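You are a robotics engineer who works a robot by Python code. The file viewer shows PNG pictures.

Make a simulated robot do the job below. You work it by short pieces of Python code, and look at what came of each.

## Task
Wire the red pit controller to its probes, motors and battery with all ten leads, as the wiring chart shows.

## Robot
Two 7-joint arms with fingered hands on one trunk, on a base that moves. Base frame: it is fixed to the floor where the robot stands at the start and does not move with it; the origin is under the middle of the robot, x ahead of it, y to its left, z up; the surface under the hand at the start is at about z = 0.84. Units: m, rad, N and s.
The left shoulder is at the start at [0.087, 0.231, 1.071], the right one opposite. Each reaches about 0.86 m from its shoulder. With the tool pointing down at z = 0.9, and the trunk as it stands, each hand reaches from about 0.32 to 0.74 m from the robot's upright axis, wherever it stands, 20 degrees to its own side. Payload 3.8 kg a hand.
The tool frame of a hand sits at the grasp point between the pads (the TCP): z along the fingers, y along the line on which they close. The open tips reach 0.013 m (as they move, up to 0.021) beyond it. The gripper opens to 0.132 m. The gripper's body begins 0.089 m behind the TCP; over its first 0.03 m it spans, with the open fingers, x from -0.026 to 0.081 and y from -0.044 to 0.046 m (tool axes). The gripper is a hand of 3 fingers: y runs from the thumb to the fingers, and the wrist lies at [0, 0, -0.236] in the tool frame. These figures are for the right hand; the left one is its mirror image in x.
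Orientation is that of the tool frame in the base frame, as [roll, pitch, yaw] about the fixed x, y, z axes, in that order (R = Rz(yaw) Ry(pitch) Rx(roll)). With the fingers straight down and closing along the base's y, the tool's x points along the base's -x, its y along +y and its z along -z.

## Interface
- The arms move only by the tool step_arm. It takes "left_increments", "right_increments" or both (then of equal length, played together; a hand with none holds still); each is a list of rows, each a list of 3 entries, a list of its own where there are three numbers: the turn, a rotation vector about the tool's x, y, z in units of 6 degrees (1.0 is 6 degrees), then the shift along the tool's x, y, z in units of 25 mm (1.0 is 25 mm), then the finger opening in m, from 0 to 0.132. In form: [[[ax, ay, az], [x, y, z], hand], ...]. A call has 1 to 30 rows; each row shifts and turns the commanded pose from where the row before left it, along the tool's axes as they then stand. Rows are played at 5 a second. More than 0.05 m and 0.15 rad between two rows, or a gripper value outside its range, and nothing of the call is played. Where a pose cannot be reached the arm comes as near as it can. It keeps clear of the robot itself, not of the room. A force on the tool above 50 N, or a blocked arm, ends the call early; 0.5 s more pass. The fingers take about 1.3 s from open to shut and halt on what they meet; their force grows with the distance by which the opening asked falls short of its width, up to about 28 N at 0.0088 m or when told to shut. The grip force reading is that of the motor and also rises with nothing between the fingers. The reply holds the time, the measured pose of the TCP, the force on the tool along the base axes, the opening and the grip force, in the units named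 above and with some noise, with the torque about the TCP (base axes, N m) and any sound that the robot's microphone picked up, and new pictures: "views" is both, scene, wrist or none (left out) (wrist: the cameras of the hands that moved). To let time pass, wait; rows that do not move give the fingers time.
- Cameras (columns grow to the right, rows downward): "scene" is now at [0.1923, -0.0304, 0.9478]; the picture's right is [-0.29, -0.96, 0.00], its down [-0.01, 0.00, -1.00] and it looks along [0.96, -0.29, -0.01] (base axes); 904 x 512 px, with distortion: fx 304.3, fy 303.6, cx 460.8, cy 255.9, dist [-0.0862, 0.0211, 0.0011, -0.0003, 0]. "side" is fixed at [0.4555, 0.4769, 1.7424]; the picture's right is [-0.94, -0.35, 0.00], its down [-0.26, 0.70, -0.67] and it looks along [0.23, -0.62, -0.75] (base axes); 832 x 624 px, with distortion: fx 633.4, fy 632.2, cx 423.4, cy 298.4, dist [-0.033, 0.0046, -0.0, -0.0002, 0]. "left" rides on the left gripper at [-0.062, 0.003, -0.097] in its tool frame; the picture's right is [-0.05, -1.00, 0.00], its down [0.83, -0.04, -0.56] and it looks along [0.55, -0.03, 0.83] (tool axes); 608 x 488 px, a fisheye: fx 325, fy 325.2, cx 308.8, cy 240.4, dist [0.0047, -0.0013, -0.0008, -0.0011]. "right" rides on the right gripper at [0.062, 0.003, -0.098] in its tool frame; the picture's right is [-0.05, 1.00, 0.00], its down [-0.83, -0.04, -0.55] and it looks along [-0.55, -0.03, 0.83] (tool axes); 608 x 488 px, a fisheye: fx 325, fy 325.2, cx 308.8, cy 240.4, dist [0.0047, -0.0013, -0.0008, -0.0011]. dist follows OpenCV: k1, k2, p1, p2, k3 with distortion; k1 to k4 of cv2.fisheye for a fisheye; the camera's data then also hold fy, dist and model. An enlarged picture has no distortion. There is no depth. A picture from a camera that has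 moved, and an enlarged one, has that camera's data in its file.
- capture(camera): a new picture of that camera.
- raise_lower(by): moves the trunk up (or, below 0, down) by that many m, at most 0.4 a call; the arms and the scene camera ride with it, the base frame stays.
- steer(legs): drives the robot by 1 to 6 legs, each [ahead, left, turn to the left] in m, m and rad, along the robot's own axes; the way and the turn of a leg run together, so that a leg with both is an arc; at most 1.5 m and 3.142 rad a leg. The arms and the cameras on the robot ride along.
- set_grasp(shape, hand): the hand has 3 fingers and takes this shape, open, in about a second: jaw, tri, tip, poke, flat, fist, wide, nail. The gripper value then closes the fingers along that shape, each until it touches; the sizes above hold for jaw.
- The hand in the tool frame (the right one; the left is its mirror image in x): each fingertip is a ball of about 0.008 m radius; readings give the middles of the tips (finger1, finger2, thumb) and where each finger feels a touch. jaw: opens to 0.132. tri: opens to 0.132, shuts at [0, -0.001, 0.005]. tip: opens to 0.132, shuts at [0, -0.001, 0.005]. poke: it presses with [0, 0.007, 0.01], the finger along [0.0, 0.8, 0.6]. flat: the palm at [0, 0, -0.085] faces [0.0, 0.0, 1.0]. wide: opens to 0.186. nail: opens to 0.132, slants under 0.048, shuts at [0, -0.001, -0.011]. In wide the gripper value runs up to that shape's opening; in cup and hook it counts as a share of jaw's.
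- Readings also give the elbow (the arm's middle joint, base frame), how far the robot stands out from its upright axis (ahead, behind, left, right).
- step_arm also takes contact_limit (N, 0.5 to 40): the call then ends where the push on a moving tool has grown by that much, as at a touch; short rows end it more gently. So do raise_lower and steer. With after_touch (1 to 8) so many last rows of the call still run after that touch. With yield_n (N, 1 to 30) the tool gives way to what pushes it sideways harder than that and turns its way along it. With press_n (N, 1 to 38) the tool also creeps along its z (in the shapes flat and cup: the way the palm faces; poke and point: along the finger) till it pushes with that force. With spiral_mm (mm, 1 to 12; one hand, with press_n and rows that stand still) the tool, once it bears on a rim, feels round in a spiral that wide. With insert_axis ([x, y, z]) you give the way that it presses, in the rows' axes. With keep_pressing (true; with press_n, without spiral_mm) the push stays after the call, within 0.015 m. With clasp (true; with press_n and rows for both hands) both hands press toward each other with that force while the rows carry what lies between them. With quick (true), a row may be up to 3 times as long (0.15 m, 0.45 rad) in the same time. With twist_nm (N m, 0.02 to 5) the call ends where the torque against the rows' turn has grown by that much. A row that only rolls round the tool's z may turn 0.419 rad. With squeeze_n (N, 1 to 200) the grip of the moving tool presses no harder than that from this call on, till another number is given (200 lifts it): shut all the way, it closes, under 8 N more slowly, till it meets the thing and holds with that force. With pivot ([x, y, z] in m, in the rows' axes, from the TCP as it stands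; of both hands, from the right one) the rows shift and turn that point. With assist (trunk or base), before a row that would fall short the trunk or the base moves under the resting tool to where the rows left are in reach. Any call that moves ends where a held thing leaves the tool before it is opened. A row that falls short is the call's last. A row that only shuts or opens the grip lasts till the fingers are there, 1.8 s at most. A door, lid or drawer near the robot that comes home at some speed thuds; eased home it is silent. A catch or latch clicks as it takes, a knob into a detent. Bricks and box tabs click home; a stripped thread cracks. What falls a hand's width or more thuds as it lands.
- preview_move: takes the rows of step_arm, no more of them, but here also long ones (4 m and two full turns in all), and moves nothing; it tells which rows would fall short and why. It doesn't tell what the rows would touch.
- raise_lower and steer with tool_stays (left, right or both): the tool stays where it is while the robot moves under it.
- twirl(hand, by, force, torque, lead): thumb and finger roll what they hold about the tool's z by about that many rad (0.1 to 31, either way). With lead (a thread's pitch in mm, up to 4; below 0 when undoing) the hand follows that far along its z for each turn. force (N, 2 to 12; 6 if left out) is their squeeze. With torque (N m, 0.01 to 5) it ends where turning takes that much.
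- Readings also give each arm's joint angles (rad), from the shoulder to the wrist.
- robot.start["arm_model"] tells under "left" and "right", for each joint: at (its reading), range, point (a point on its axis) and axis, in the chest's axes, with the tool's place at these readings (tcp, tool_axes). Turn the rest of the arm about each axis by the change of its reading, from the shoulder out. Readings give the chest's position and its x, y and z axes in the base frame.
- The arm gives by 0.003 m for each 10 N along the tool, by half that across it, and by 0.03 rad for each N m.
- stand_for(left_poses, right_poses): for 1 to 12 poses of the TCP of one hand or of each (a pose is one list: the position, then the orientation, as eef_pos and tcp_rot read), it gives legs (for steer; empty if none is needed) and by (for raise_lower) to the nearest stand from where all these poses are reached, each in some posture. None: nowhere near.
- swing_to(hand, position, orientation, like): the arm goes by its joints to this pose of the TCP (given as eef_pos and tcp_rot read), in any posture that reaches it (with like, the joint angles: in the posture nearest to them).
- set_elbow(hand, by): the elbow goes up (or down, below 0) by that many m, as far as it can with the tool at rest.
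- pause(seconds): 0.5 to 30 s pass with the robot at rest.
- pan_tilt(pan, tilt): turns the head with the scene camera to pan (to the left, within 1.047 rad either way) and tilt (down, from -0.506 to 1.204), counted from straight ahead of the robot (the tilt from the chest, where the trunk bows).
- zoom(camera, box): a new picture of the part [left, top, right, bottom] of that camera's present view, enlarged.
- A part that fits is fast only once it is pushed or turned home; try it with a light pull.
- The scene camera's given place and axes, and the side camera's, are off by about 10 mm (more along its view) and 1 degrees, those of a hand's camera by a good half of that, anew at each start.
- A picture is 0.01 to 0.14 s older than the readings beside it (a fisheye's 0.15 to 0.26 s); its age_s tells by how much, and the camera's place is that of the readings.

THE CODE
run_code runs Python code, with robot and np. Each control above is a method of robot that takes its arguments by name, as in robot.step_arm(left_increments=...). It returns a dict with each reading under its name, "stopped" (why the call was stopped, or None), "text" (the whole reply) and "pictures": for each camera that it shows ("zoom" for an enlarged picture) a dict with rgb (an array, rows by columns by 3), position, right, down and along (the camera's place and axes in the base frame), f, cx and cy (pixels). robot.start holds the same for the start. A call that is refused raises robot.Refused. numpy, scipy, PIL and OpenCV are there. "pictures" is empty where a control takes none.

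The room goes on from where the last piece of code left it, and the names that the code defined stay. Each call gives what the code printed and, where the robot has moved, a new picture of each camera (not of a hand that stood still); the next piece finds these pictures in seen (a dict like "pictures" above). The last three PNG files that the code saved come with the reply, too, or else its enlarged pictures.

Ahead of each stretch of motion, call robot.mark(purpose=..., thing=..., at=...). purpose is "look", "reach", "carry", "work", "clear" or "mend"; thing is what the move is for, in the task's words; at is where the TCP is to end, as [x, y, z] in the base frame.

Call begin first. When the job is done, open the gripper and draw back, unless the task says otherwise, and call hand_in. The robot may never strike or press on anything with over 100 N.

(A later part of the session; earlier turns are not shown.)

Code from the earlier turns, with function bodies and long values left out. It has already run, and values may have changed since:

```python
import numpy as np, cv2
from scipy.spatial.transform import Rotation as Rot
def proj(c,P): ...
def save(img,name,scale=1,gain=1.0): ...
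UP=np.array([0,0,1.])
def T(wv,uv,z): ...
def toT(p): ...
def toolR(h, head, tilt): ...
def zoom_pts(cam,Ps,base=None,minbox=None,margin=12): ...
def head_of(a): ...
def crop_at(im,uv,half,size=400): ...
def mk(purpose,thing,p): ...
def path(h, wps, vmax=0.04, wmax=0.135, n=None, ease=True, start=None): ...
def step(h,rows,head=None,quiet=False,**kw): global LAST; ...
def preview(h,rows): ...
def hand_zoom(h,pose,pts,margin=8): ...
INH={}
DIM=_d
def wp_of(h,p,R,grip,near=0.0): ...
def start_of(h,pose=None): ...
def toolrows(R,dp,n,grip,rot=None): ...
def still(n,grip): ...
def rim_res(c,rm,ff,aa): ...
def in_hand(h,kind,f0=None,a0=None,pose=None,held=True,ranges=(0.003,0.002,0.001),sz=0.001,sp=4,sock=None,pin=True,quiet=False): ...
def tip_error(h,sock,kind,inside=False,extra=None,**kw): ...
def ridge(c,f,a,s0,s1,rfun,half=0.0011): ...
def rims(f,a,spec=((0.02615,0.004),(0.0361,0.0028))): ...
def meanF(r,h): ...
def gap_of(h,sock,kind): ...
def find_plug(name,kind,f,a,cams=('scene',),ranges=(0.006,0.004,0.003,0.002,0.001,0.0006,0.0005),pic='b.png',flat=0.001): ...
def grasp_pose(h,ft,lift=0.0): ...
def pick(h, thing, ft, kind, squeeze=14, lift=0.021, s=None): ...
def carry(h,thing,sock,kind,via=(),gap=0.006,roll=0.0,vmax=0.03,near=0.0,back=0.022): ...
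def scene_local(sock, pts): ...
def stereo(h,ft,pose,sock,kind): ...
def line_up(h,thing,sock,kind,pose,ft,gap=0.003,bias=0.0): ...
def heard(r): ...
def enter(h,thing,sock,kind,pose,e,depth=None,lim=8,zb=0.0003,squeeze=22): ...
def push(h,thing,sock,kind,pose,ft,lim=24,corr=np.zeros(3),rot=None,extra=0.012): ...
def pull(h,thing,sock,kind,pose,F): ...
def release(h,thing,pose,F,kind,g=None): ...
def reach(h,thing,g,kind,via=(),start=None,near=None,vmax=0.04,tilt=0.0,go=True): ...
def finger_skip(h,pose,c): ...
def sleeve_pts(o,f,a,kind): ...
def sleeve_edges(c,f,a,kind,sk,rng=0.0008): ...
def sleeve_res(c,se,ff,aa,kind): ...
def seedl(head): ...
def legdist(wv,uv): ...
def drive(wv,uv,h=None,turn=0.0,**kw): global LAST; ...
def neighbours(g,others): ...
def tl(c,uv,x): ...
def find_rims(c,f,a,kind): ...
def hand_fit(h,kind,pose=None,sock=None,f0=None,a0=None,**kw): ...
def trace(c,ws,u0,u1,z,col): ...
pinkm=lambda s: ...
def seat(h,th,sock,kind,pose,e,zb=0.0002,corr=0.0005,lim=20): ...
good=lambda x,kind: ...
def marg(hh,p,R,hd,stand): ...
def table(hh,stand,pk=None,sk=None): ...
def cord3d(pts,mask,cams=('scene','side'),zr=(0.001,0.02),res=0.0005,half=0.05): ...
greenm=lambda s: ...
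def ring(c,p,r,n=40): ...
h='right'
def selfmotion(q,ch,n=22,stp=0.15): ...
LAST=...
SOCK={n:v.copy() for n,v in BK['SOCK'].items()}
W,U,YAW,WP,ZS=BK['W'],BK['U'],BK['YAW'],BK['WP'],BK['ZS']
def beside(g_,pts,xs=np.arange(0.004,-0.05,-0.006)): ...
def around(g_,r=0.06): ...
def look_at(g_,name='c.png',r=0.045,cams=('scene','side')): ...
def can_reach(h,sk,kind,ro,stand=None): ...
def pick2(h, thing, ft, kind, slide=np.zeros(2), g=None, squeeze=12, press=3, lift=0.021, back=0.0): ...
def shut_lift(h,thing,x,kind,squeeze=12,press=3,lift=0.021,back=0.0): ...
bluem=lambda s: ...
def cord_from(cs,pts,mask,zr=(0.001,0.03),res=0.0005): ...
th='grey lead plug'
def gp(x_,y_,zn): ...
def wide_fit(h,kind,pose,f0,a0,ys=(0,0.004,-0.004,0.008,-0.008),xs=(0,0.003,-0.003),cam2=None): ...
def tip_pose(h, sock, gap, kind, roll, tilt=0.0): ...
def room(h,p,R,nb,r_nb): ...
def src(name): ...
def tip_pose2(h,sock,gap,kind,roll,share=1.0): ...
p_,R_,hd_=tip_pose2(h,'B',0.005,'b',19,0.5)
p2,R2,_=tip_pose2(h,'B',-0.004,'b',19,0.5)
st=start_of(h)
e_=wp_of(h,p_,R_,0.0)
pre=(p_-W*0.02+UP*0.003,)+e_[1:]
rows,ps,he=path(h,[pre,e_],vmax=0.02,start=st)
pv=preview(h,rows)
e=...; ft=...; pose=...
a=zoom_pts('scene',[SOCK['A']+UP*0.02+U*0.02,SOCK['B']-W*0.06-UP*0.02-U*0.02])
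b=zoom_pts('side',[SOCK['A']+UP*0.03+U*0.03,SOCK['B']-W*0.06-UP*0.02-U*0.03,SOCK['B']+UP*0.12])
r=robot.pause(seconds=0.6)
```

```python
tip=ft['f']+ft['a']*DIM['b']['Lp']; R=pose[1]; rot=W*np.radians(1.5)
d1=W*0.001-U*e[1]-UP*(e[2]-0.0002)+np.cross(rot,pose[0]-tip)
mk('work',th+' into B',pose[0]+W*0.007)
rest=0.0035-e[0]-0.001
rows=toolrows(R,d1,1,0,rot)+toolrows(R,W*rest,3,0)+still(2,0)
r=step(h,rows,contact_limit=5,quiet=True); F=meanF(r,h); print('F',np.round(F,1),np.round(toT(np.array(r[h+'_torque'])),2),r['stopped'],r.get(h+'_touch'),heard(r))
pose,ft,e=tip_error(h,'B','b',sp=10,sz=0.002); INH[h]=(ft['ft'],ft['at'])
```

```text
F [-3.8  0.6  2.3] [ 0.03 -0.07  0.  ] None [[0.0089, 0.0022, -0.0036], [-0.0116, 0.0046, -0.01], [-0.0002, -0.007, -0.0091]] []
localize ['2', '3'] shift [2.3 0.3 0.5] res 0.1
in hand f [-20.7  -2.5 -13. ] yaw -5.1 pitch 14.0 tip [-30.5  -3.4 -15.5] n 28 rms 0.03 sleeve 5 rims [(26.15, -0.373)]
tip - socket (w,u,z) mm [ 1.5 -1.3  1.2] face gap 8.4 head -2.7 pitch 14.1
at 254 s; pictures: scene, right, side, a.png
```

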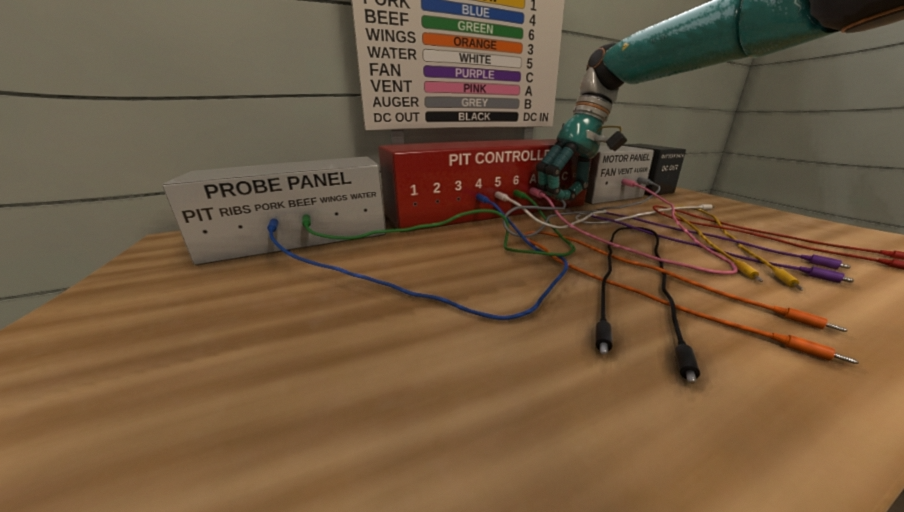

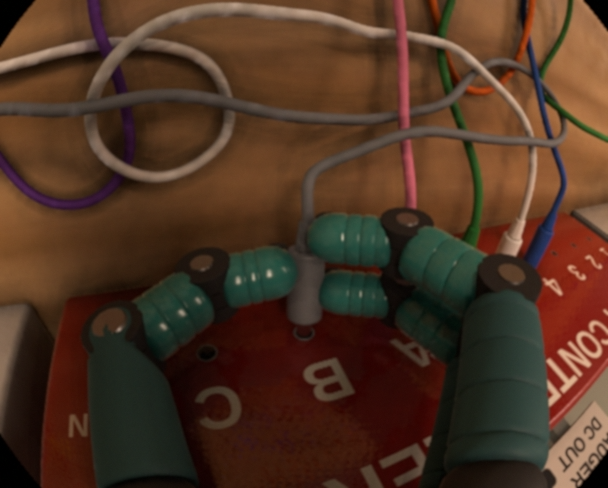

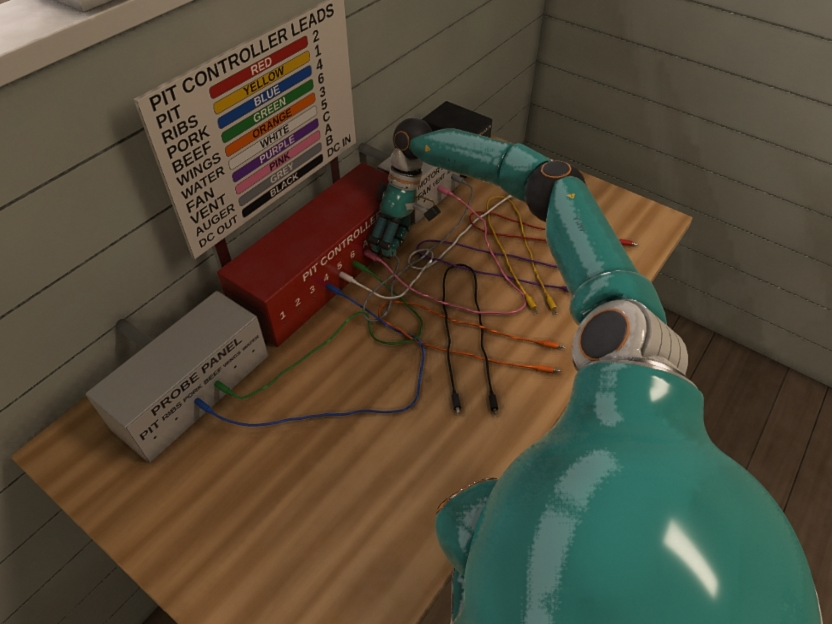

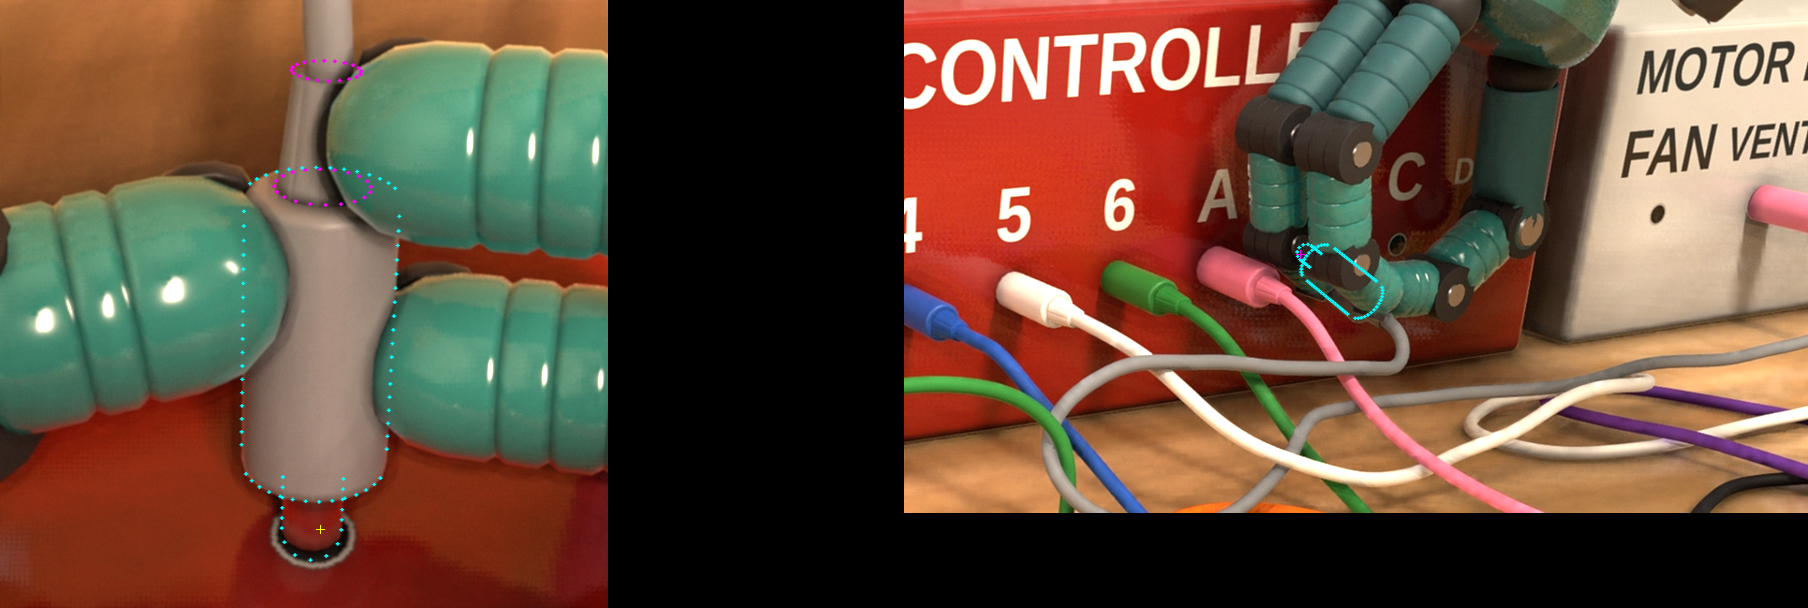

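```python
R=pose[1]; mk('work',th+' into B',pose[0]+W*0.002+UP*0.002)
rows=toolrows(R,UP*0.0015+U*0.0003,1,0)+toolrows(R,W*0.0012+UP*0.0005,1,0)+still(3,0)
r=step(h,rows,contact_limit=5,quiet=True); F=meanF(r,h); print('F',np.round(F,1),np.round(toT(np.array(r[h+'_torque'])),2),r['stopped'],r.get(h+'_touch'),heard(r))
pose,ft,e=tip_error(h,'B','b',sp=10,sz=0.002); INH[h]=(ft['ft'],ft['at']); print(toT(pose[0]))
```

```text
F [-5.3  0.4 -0.2] [-0.   -0.03 -0.01] None [[0.0088, 0.0029, -0.0046], [-0.0115, 0.0054, -0.0105], [-0.0001, -0.0065, -0.008]] []
localize ['1', '2', '3'] shift [1.1 0.1 0. ] res 0.1
in hand f [-20.5  -2.6 -12.8] yaw -5.5 pitch 13.3 tip [-30.3  -3.6 -15.2] n 30 rms 0.03 sleeve 5 rims [(26.15, -0.397)]
tip - socket (w,u,z) mm [ 1.9 -0.8  1.1] face gap 8.0 head -2.8 pitch 13.1
[ 0.881  -0.0891  0.8716]
at 255 s; pictures: scene, side, a.png
```

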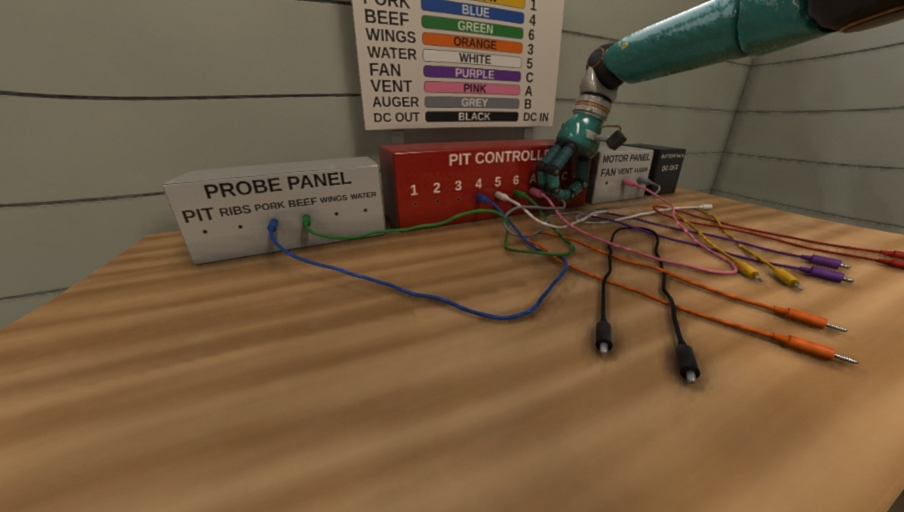

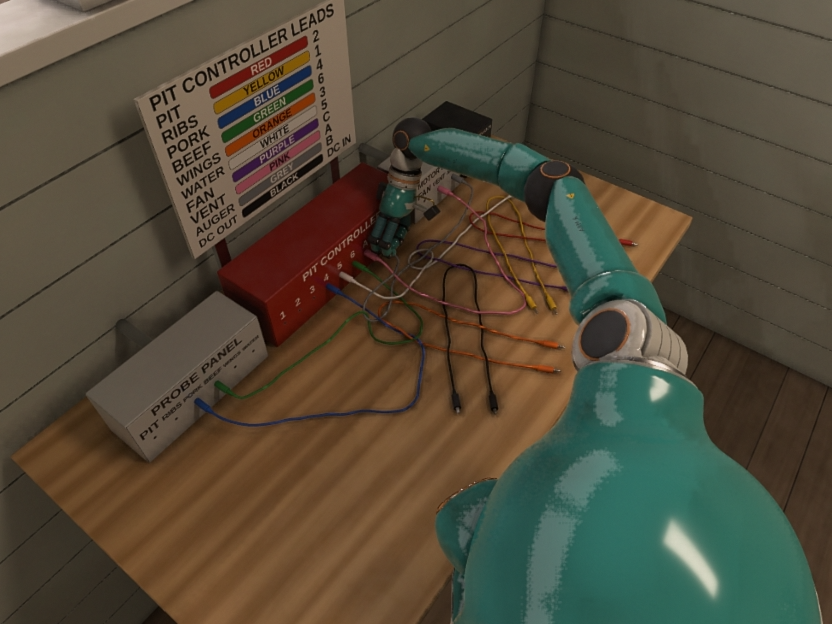

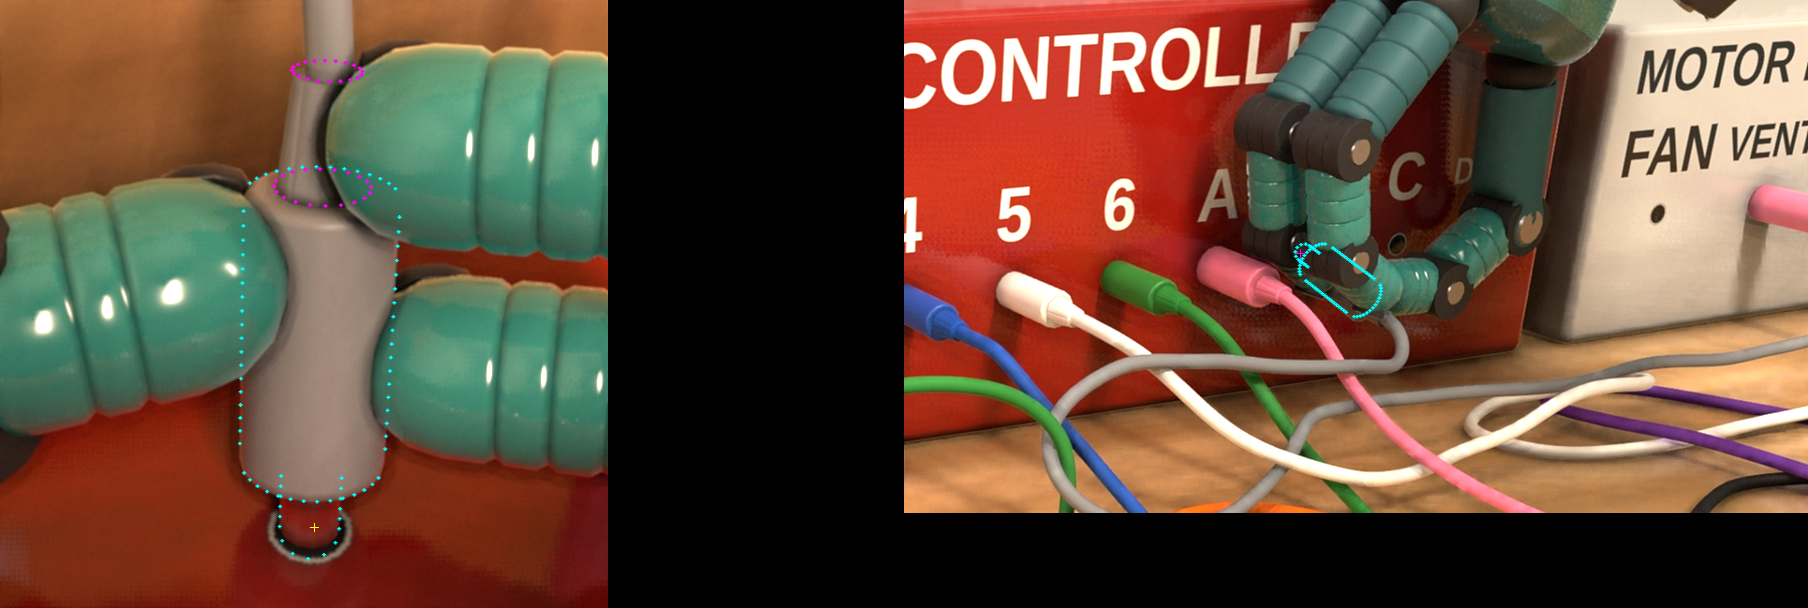

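```python
z=hand_zoom(h,pose,[SOCK['B']+UP*0.004,SOCK['B']-W*0.012,SOCK['B']+U*0.006,SOCK['B']-U*0.006],margin=2)
im=z['rgb']; print(im.shape,z['f']); q=proj(z,SOCK['B'])[0]
a=crop_at(np.clip(im.astype(float)*1.6,0,255).astype(np.uint8),q,130,700)
z2=zoom_pts('scene',[T(0.54,-0.247,0.846),T(0.50,-0.26,0.846)]); z3=zoom_pts('scene',[T(0.53,0.075,0.846),T(0.52,0.09,0.846)])
save(a,'a.png'); save(z2['rgb'],'b.png'); save(z3['rgb'],'c.png'); print(DIM)
```

```text
(608, 608, 3) 1793.0
{'s': {'rb': 0.0054176599999999995, 'Lb': 0.025376399999999997, 'rp': 0.00176225, 'Lp': 0.013896599999999999}, 'b': {'rb': 0.0064448, 'Lb': 0.025376399999999997, 'rp': 0.0027189, 'Lp': 0.010170699999999998}}
at 255 s; pictures: a.png, b.png, c.png
```

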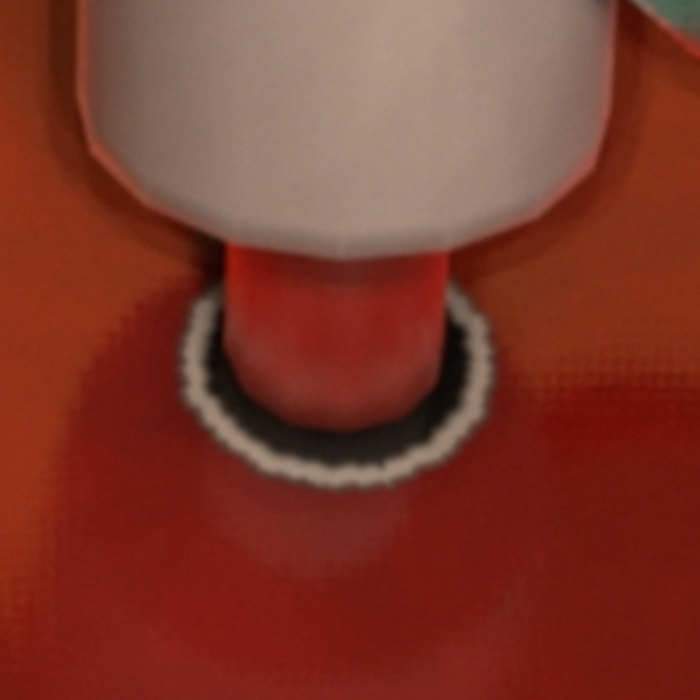

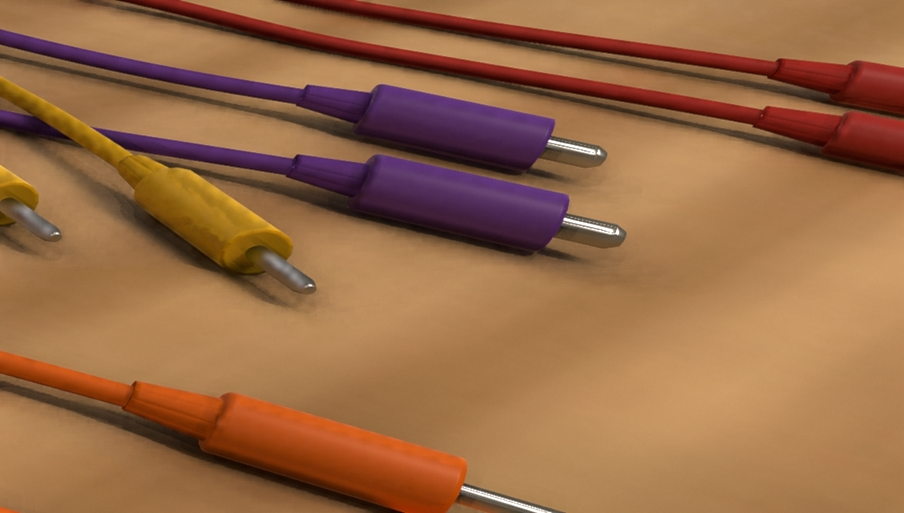

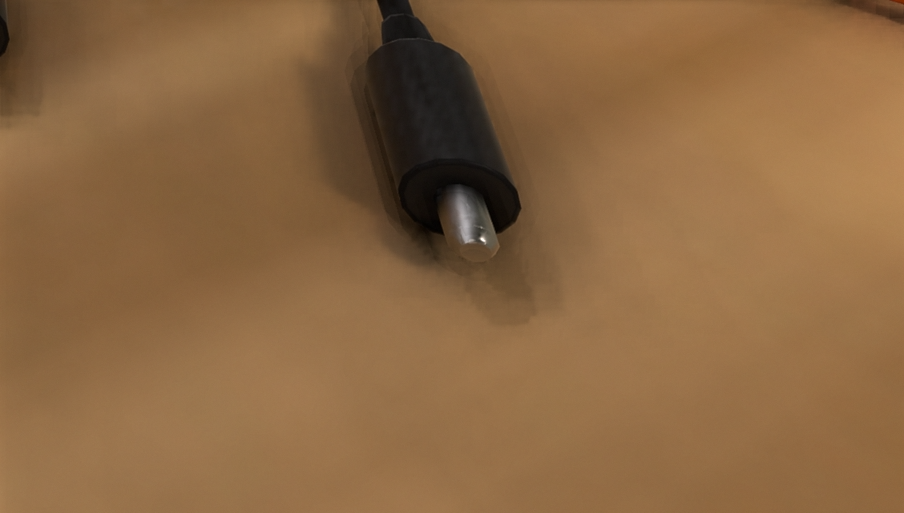

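```python
R=pose[1]; mk('work',th+' into B',pose[0]+UP*0.0025)
rows=toolrows(R,UP*0.0025+U*0.0002,2,0)+still(3,0)
r=step(h,rows,contact_limit=6,quiet=True); F=meanF(r,h); print('F',np.round(F,1),np.round(toT(np.array(r[h+'_torque'])),2),r['stopped'],r.get(h+'_touch'),heard(r))
pose,ft,e=tip_error(h,'B','b',sp=10,sz=0.002); INH[h]=(ft['ft'],ft['at']); print(toT(pose[0]))
def pin_view(sock,name='b.png'):
    z=hand_zoom(h,pose,[SOCK[sock]+UP*0.004,SOCK[sock]-W*0.012,SOCK[sock]+U*0.006,SOCK[sock]-U*0.006],margin=2); q=proj(z,SOCK[sock])[0]
    save(crop_at(np.clip(z['rgb'].astype(float)*1.6,0,255).astype(np.uint8),q,130,700),name)
pin_view('B')
```

```text
F [-4.7 -0.  -2. ] [ 0.03  0.05 -0.01] None [[0.0103, 0.0031, -0.0053], [-0.0111, 0.0038, -0.0092], [-0.0011, -0.0067, -0.0077]] []
localize ['1', '2', '3'] shift [ 1.6 -0.1  0.4] res 0.1
in hand f [-20.5  -2.8 -11.9] yaw -5.9 pitch 11.3 tip [-30.4  -3.9 -13.8] n 28 rms 0.03 sleeve 5 rims [(26.15, -0.422), (36.1, -0.015)]
tip - socket (w,u,z) mm [ 2.2 -0.7  1. ] face gap 7.8 head -2.4 pitch 10.9
[ 0.8811 -0.0892  0.8729]
at 256 s; pictures: scene, side, a.png, b.png
```

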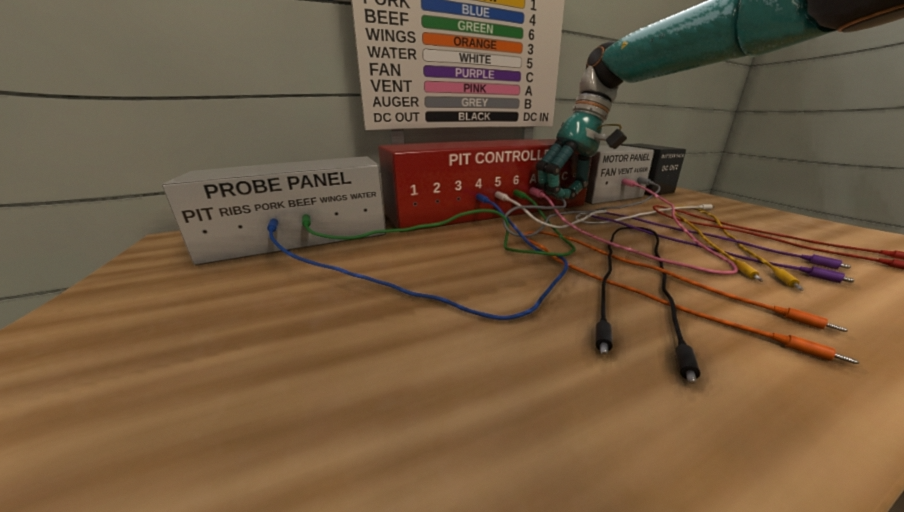

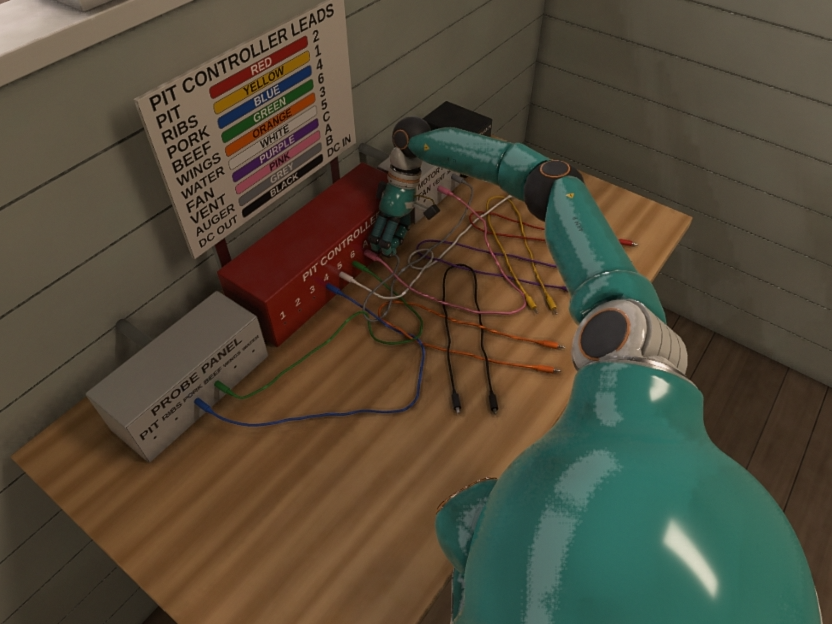

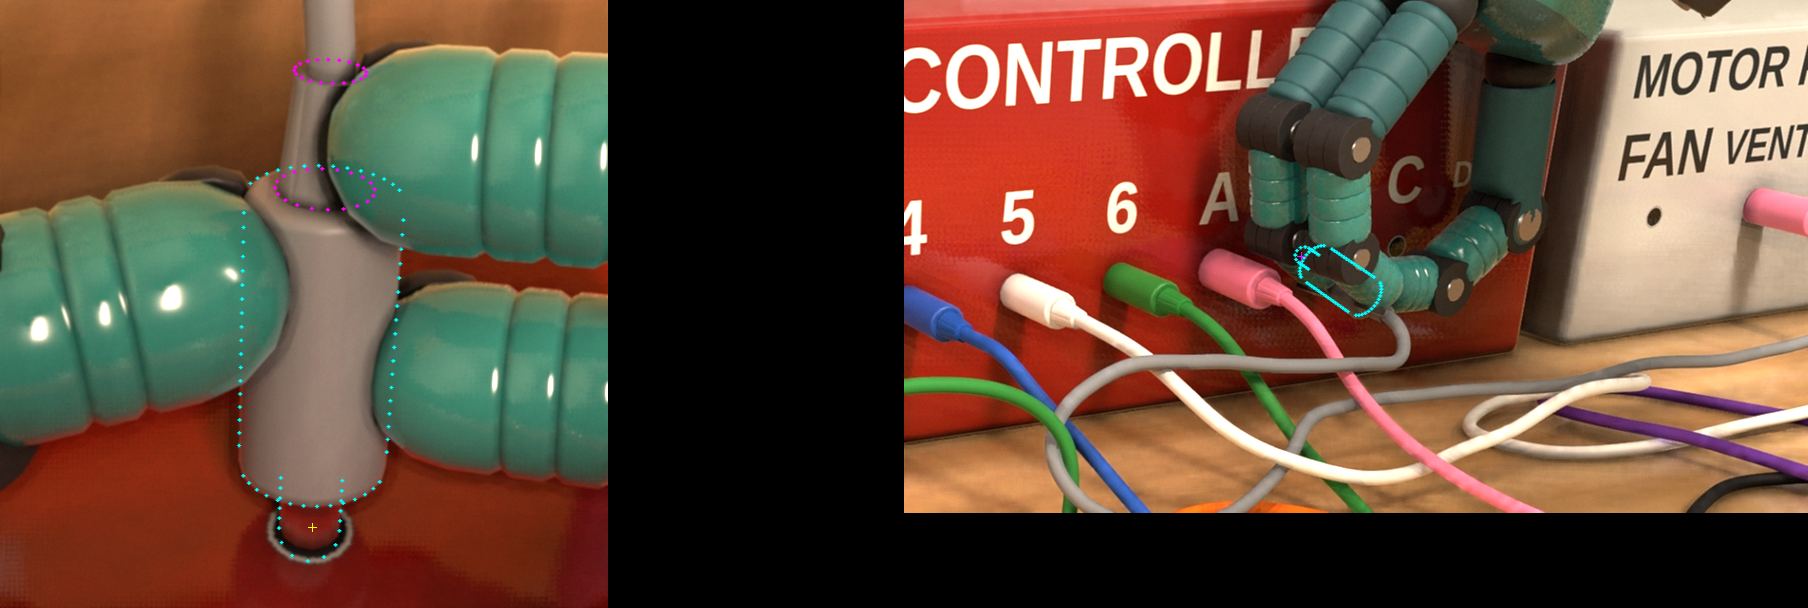

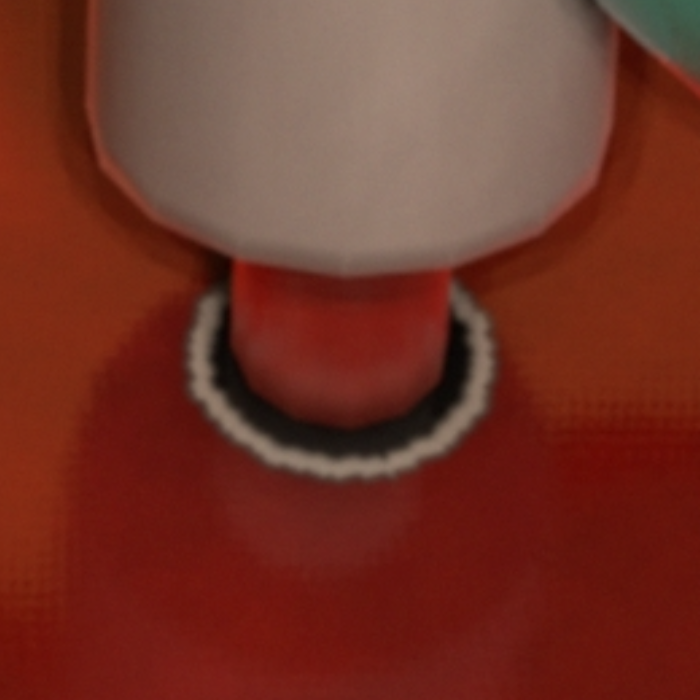

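```python
R=pose[1]; mk('work',th+' into B',pose[0]+UP*0.0035+W*0.001)
rows=toolrows(R,UP*0.0035+U*0.0003+W*0.001,3,0)+still(3,0)
r=step(h,rows,contact_limit=7,quiet=True); F=meanF(r,h); print('F',np.round(F,1),np.round(toT(np.array(r[h+'_torque'])),2),r['stopped'],r.get(h+'_touch'),heard(r))
pose,ft,e=tip_error(h,'B','b',sp=10,sz=0.002); INH[h]=(ft['ft'],ft['at']); print(toT(pose[0])); pin_view('B')
```

```text
F [-6.8 -0.7 -3.2] [-0.02  0.06 -0.07] None [[0.0106, 0.0032, -0.0053], [-0.0104, 0.004, -0.0081], [-0.0021, -0.0073, -0.0066]] []
localize ['1', '2', '3'] shift [ 1.6 -0.3 -0.5] res 0.0
in hand f [-20.3  -3.2  -9.4] yaw -6.0 pitch 6.8 tip [-30.4  -4.2 -10.6] n 25 rms 0.04 sleeve 5 rims [(26.15, -0.505)]
tip - socket (w,u,z) mm [ 3.1 -0.2  0.6] face gap 7.0 head -0.9 pitch 6.5
[ 0.8819 -0.0895  0.8758]
at 257 s; pictures: scene, right, side, a.png, b.png
```

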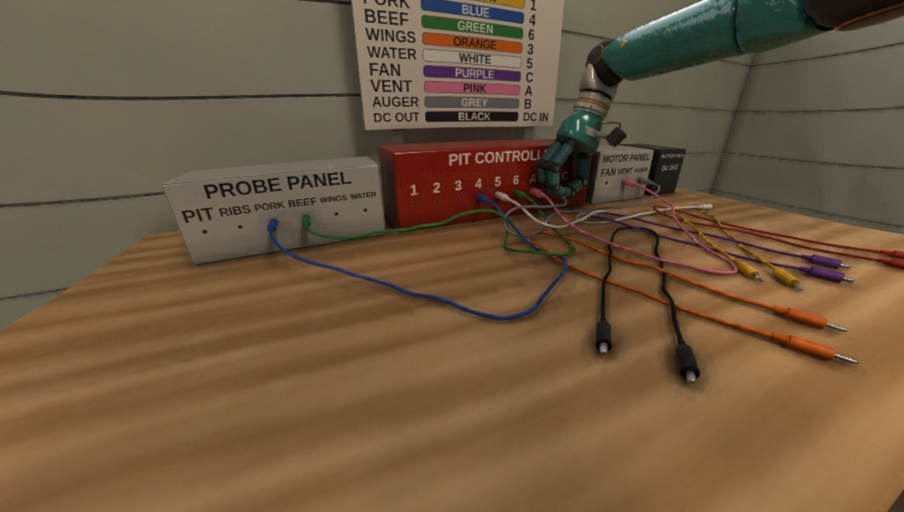

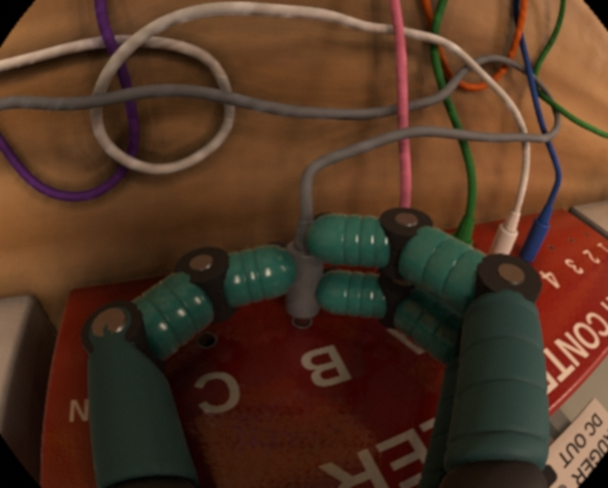

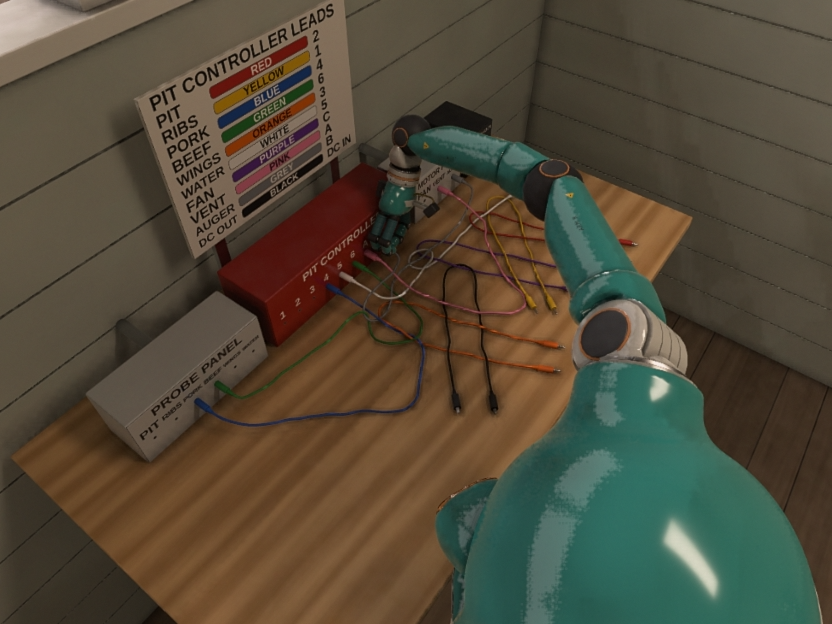

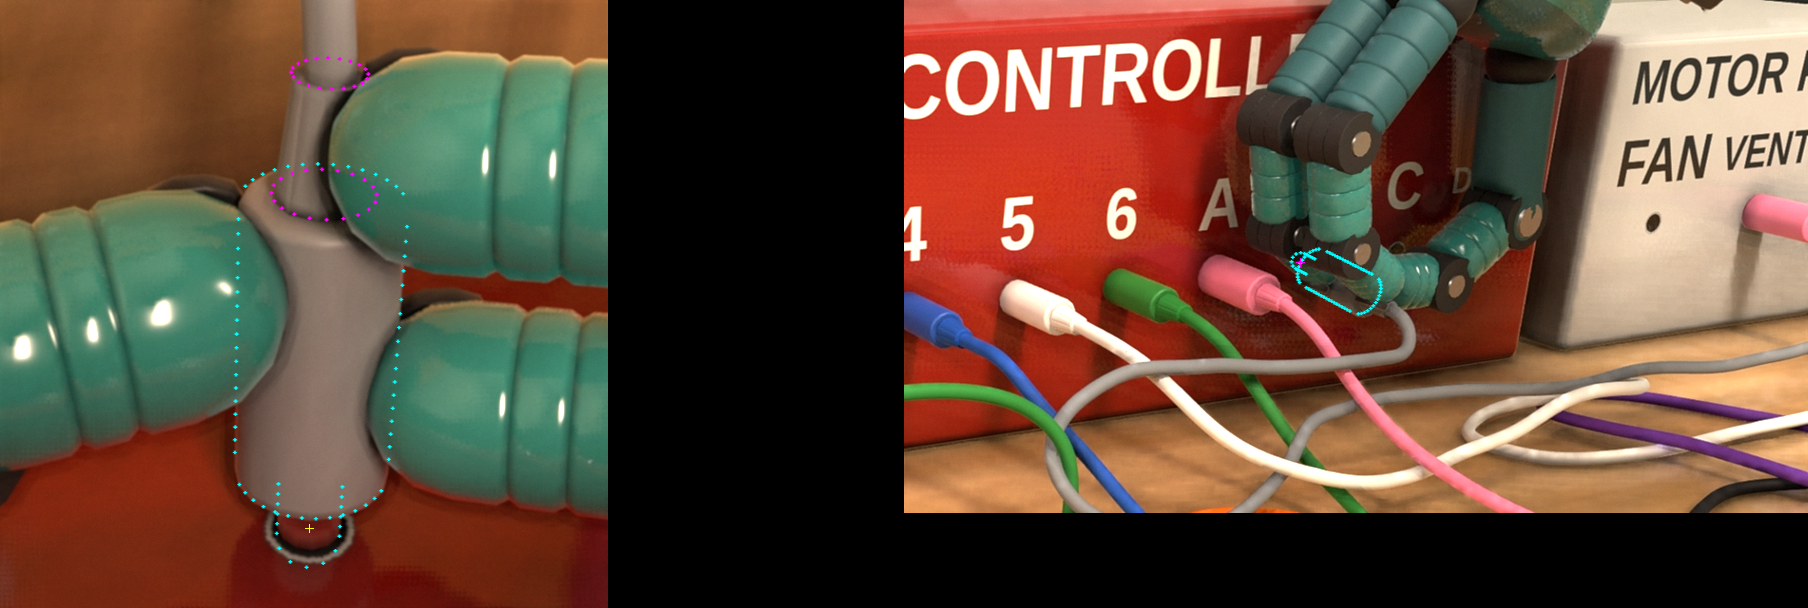

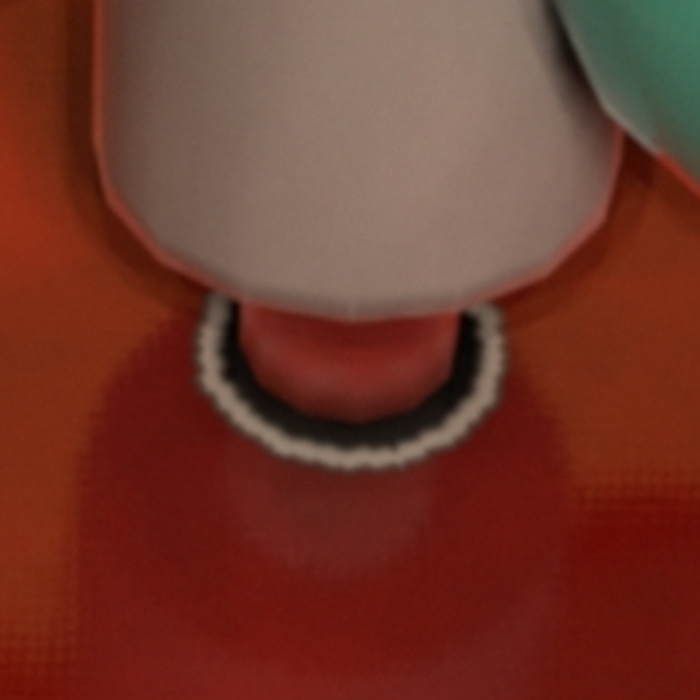

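```python
R=pose[1]; mk('work',th+' into B',pose[0]+UP*0.001+W*0.002)
rot=-W*np.radians(5); d=np.cross(rot,pose[0]-SOCK['B'])+UP*0.001+W*0.002+U*0.0002
rows=toolrows(R,d,3,0,rot)+still(3,0)
r=step(h,rows,contact_limit=8,squeeze_n=22,quiet=True); F=meanF(r,h); print('F',np.round(F,1),np.round(toT(np.array(r[h+'_torque'])),2),r['stopped'],r.get(h+'_touch'),heard(r))
pose,ft,e=tip_error(h,'B','b',inside=True,sp=10,sz=0.003); INH[h]=(ft['ft'],ft['at']); print(toT(pose[0]),room(h,pose[0],pose[1],'A',0.0065)); pin_view('B')
```

```text
F [-8.9 -1.  -4. ] [ 0.05  0.09 -0.07] None [[0.0111, 0.0021, -0.0051], [-0.0096, 0.0039, -0.0075], [-0.0023, -0.0065, -0.0069]] []
localize ['2', '3'] shift [1.7 0.1 0.6] res 0.1
in hand f [-21.5  -3.2  -7.6] yaw -5.5 pitch 6.9 tip [-31.6  -4.1  -8.8] n 16 rms 0.09 sleeve 5 rims [(26.1, -0.498), (36.15, -0.021)]
tip - socket (w,u,z) mm [ 5.  -0.6  0.6] face gap 5.1 head -0.1 pitch 6.5
[ 0.8827 -0.0914  0.8772] [np.float64(6.1), np.float64(6.1), np.float64(7.4), np.float64(58.2), np.float64(48.5)]
at 259 s; pictures: scene, right, side, a.png, b.png
```

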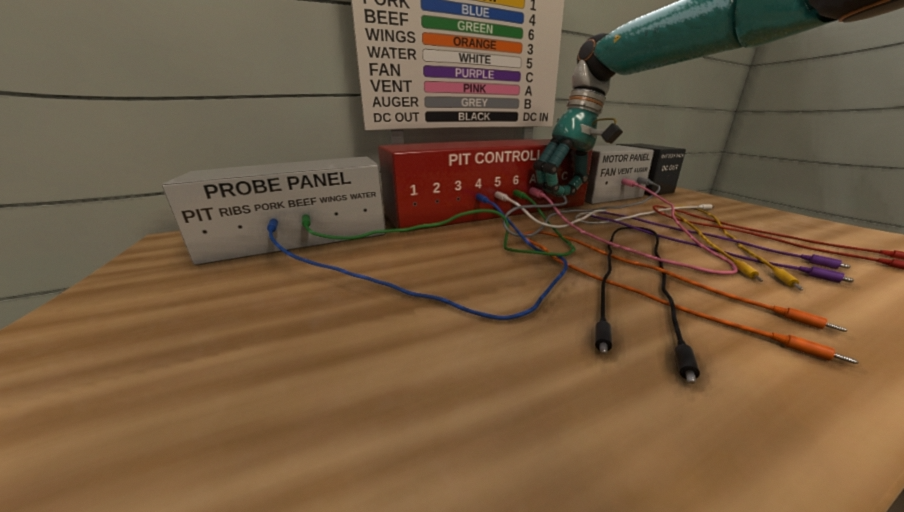

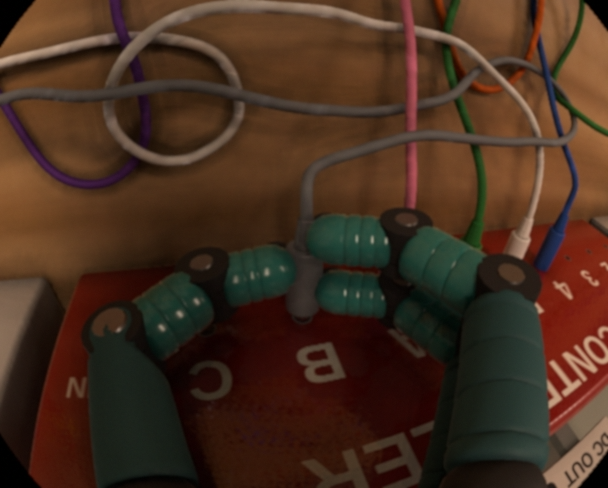

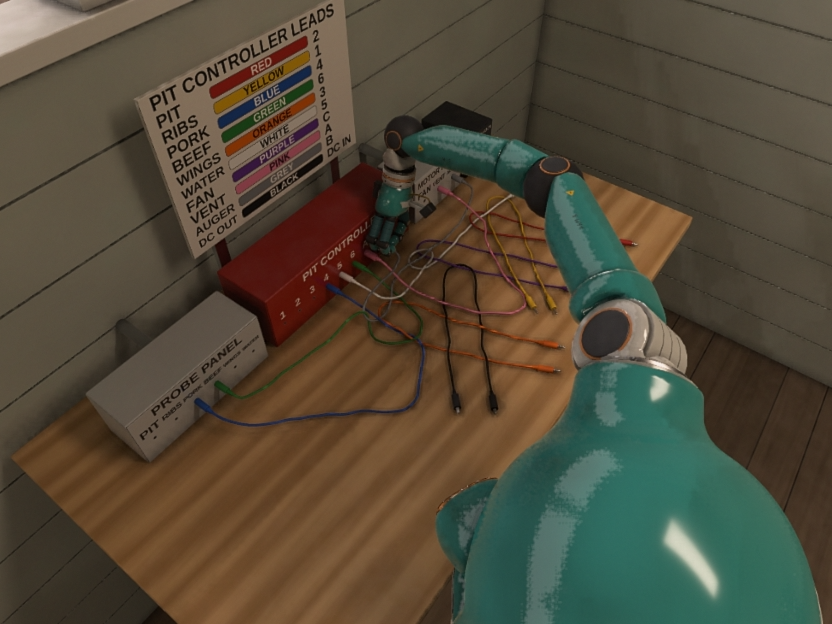

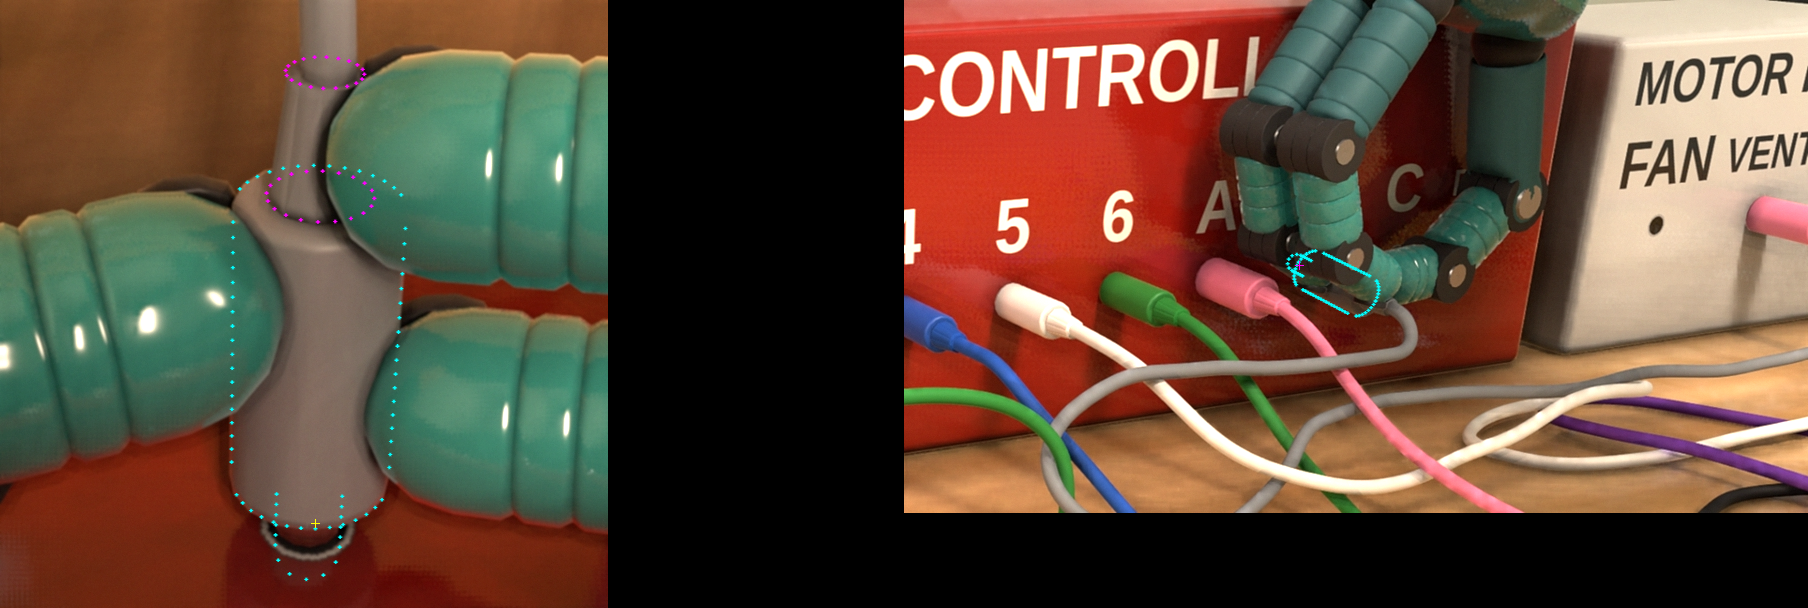

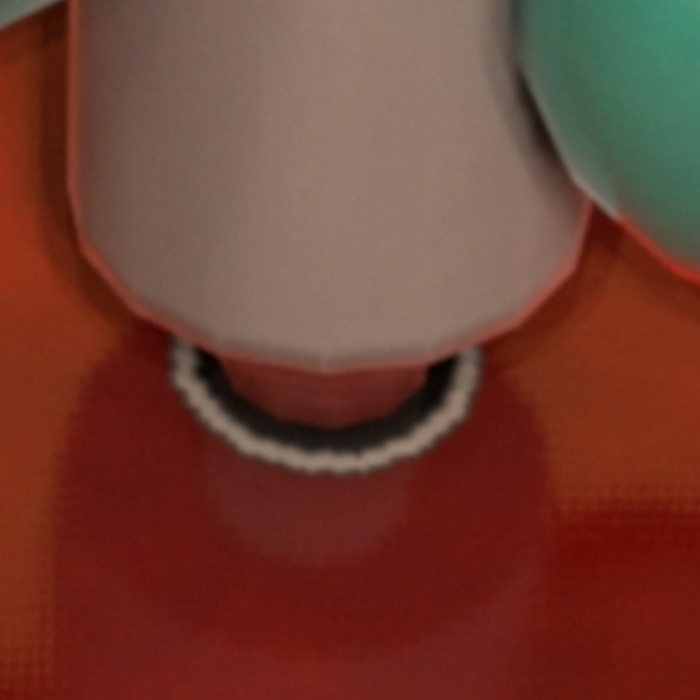

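```python
pose,ft,F,hd=push(h,th,'B','b',pose,ft,lim=16,corr=-UP*0.0003+U*0.0002,extra=0.009); pin_view('B')
```

```text
pushed: F [-7.4 -0.2  3.5] tq [-0.04 -0.19 -0.17] gf 22.0 [] stopped in row 6 (right hand): the force on the tool changed [[0.0102, 0.0035, -0.0057], [-0.0102, 0.0037, -0.0068], [-0.0008, -0.0058, -0.007]]
localize ['2', '3'] shift [2.1 0.6 0.1] res 0.1
in hand f [-19.2  -2.1  -8.2] yaw -3.8 pitch 6.6 tip [-29.3  -2.8  -9.4] n 14 rms 0.08 sleeve 5 rims [(26.1, -0.362), (36.15, -0.019)]
tip - socket (w,u,z) mm [ 6.1 -0.3  0.8] face gap 4.0 head 1.4 pitch 6.9
at 260 s; pictures: scene, side, a.png, b.png
```

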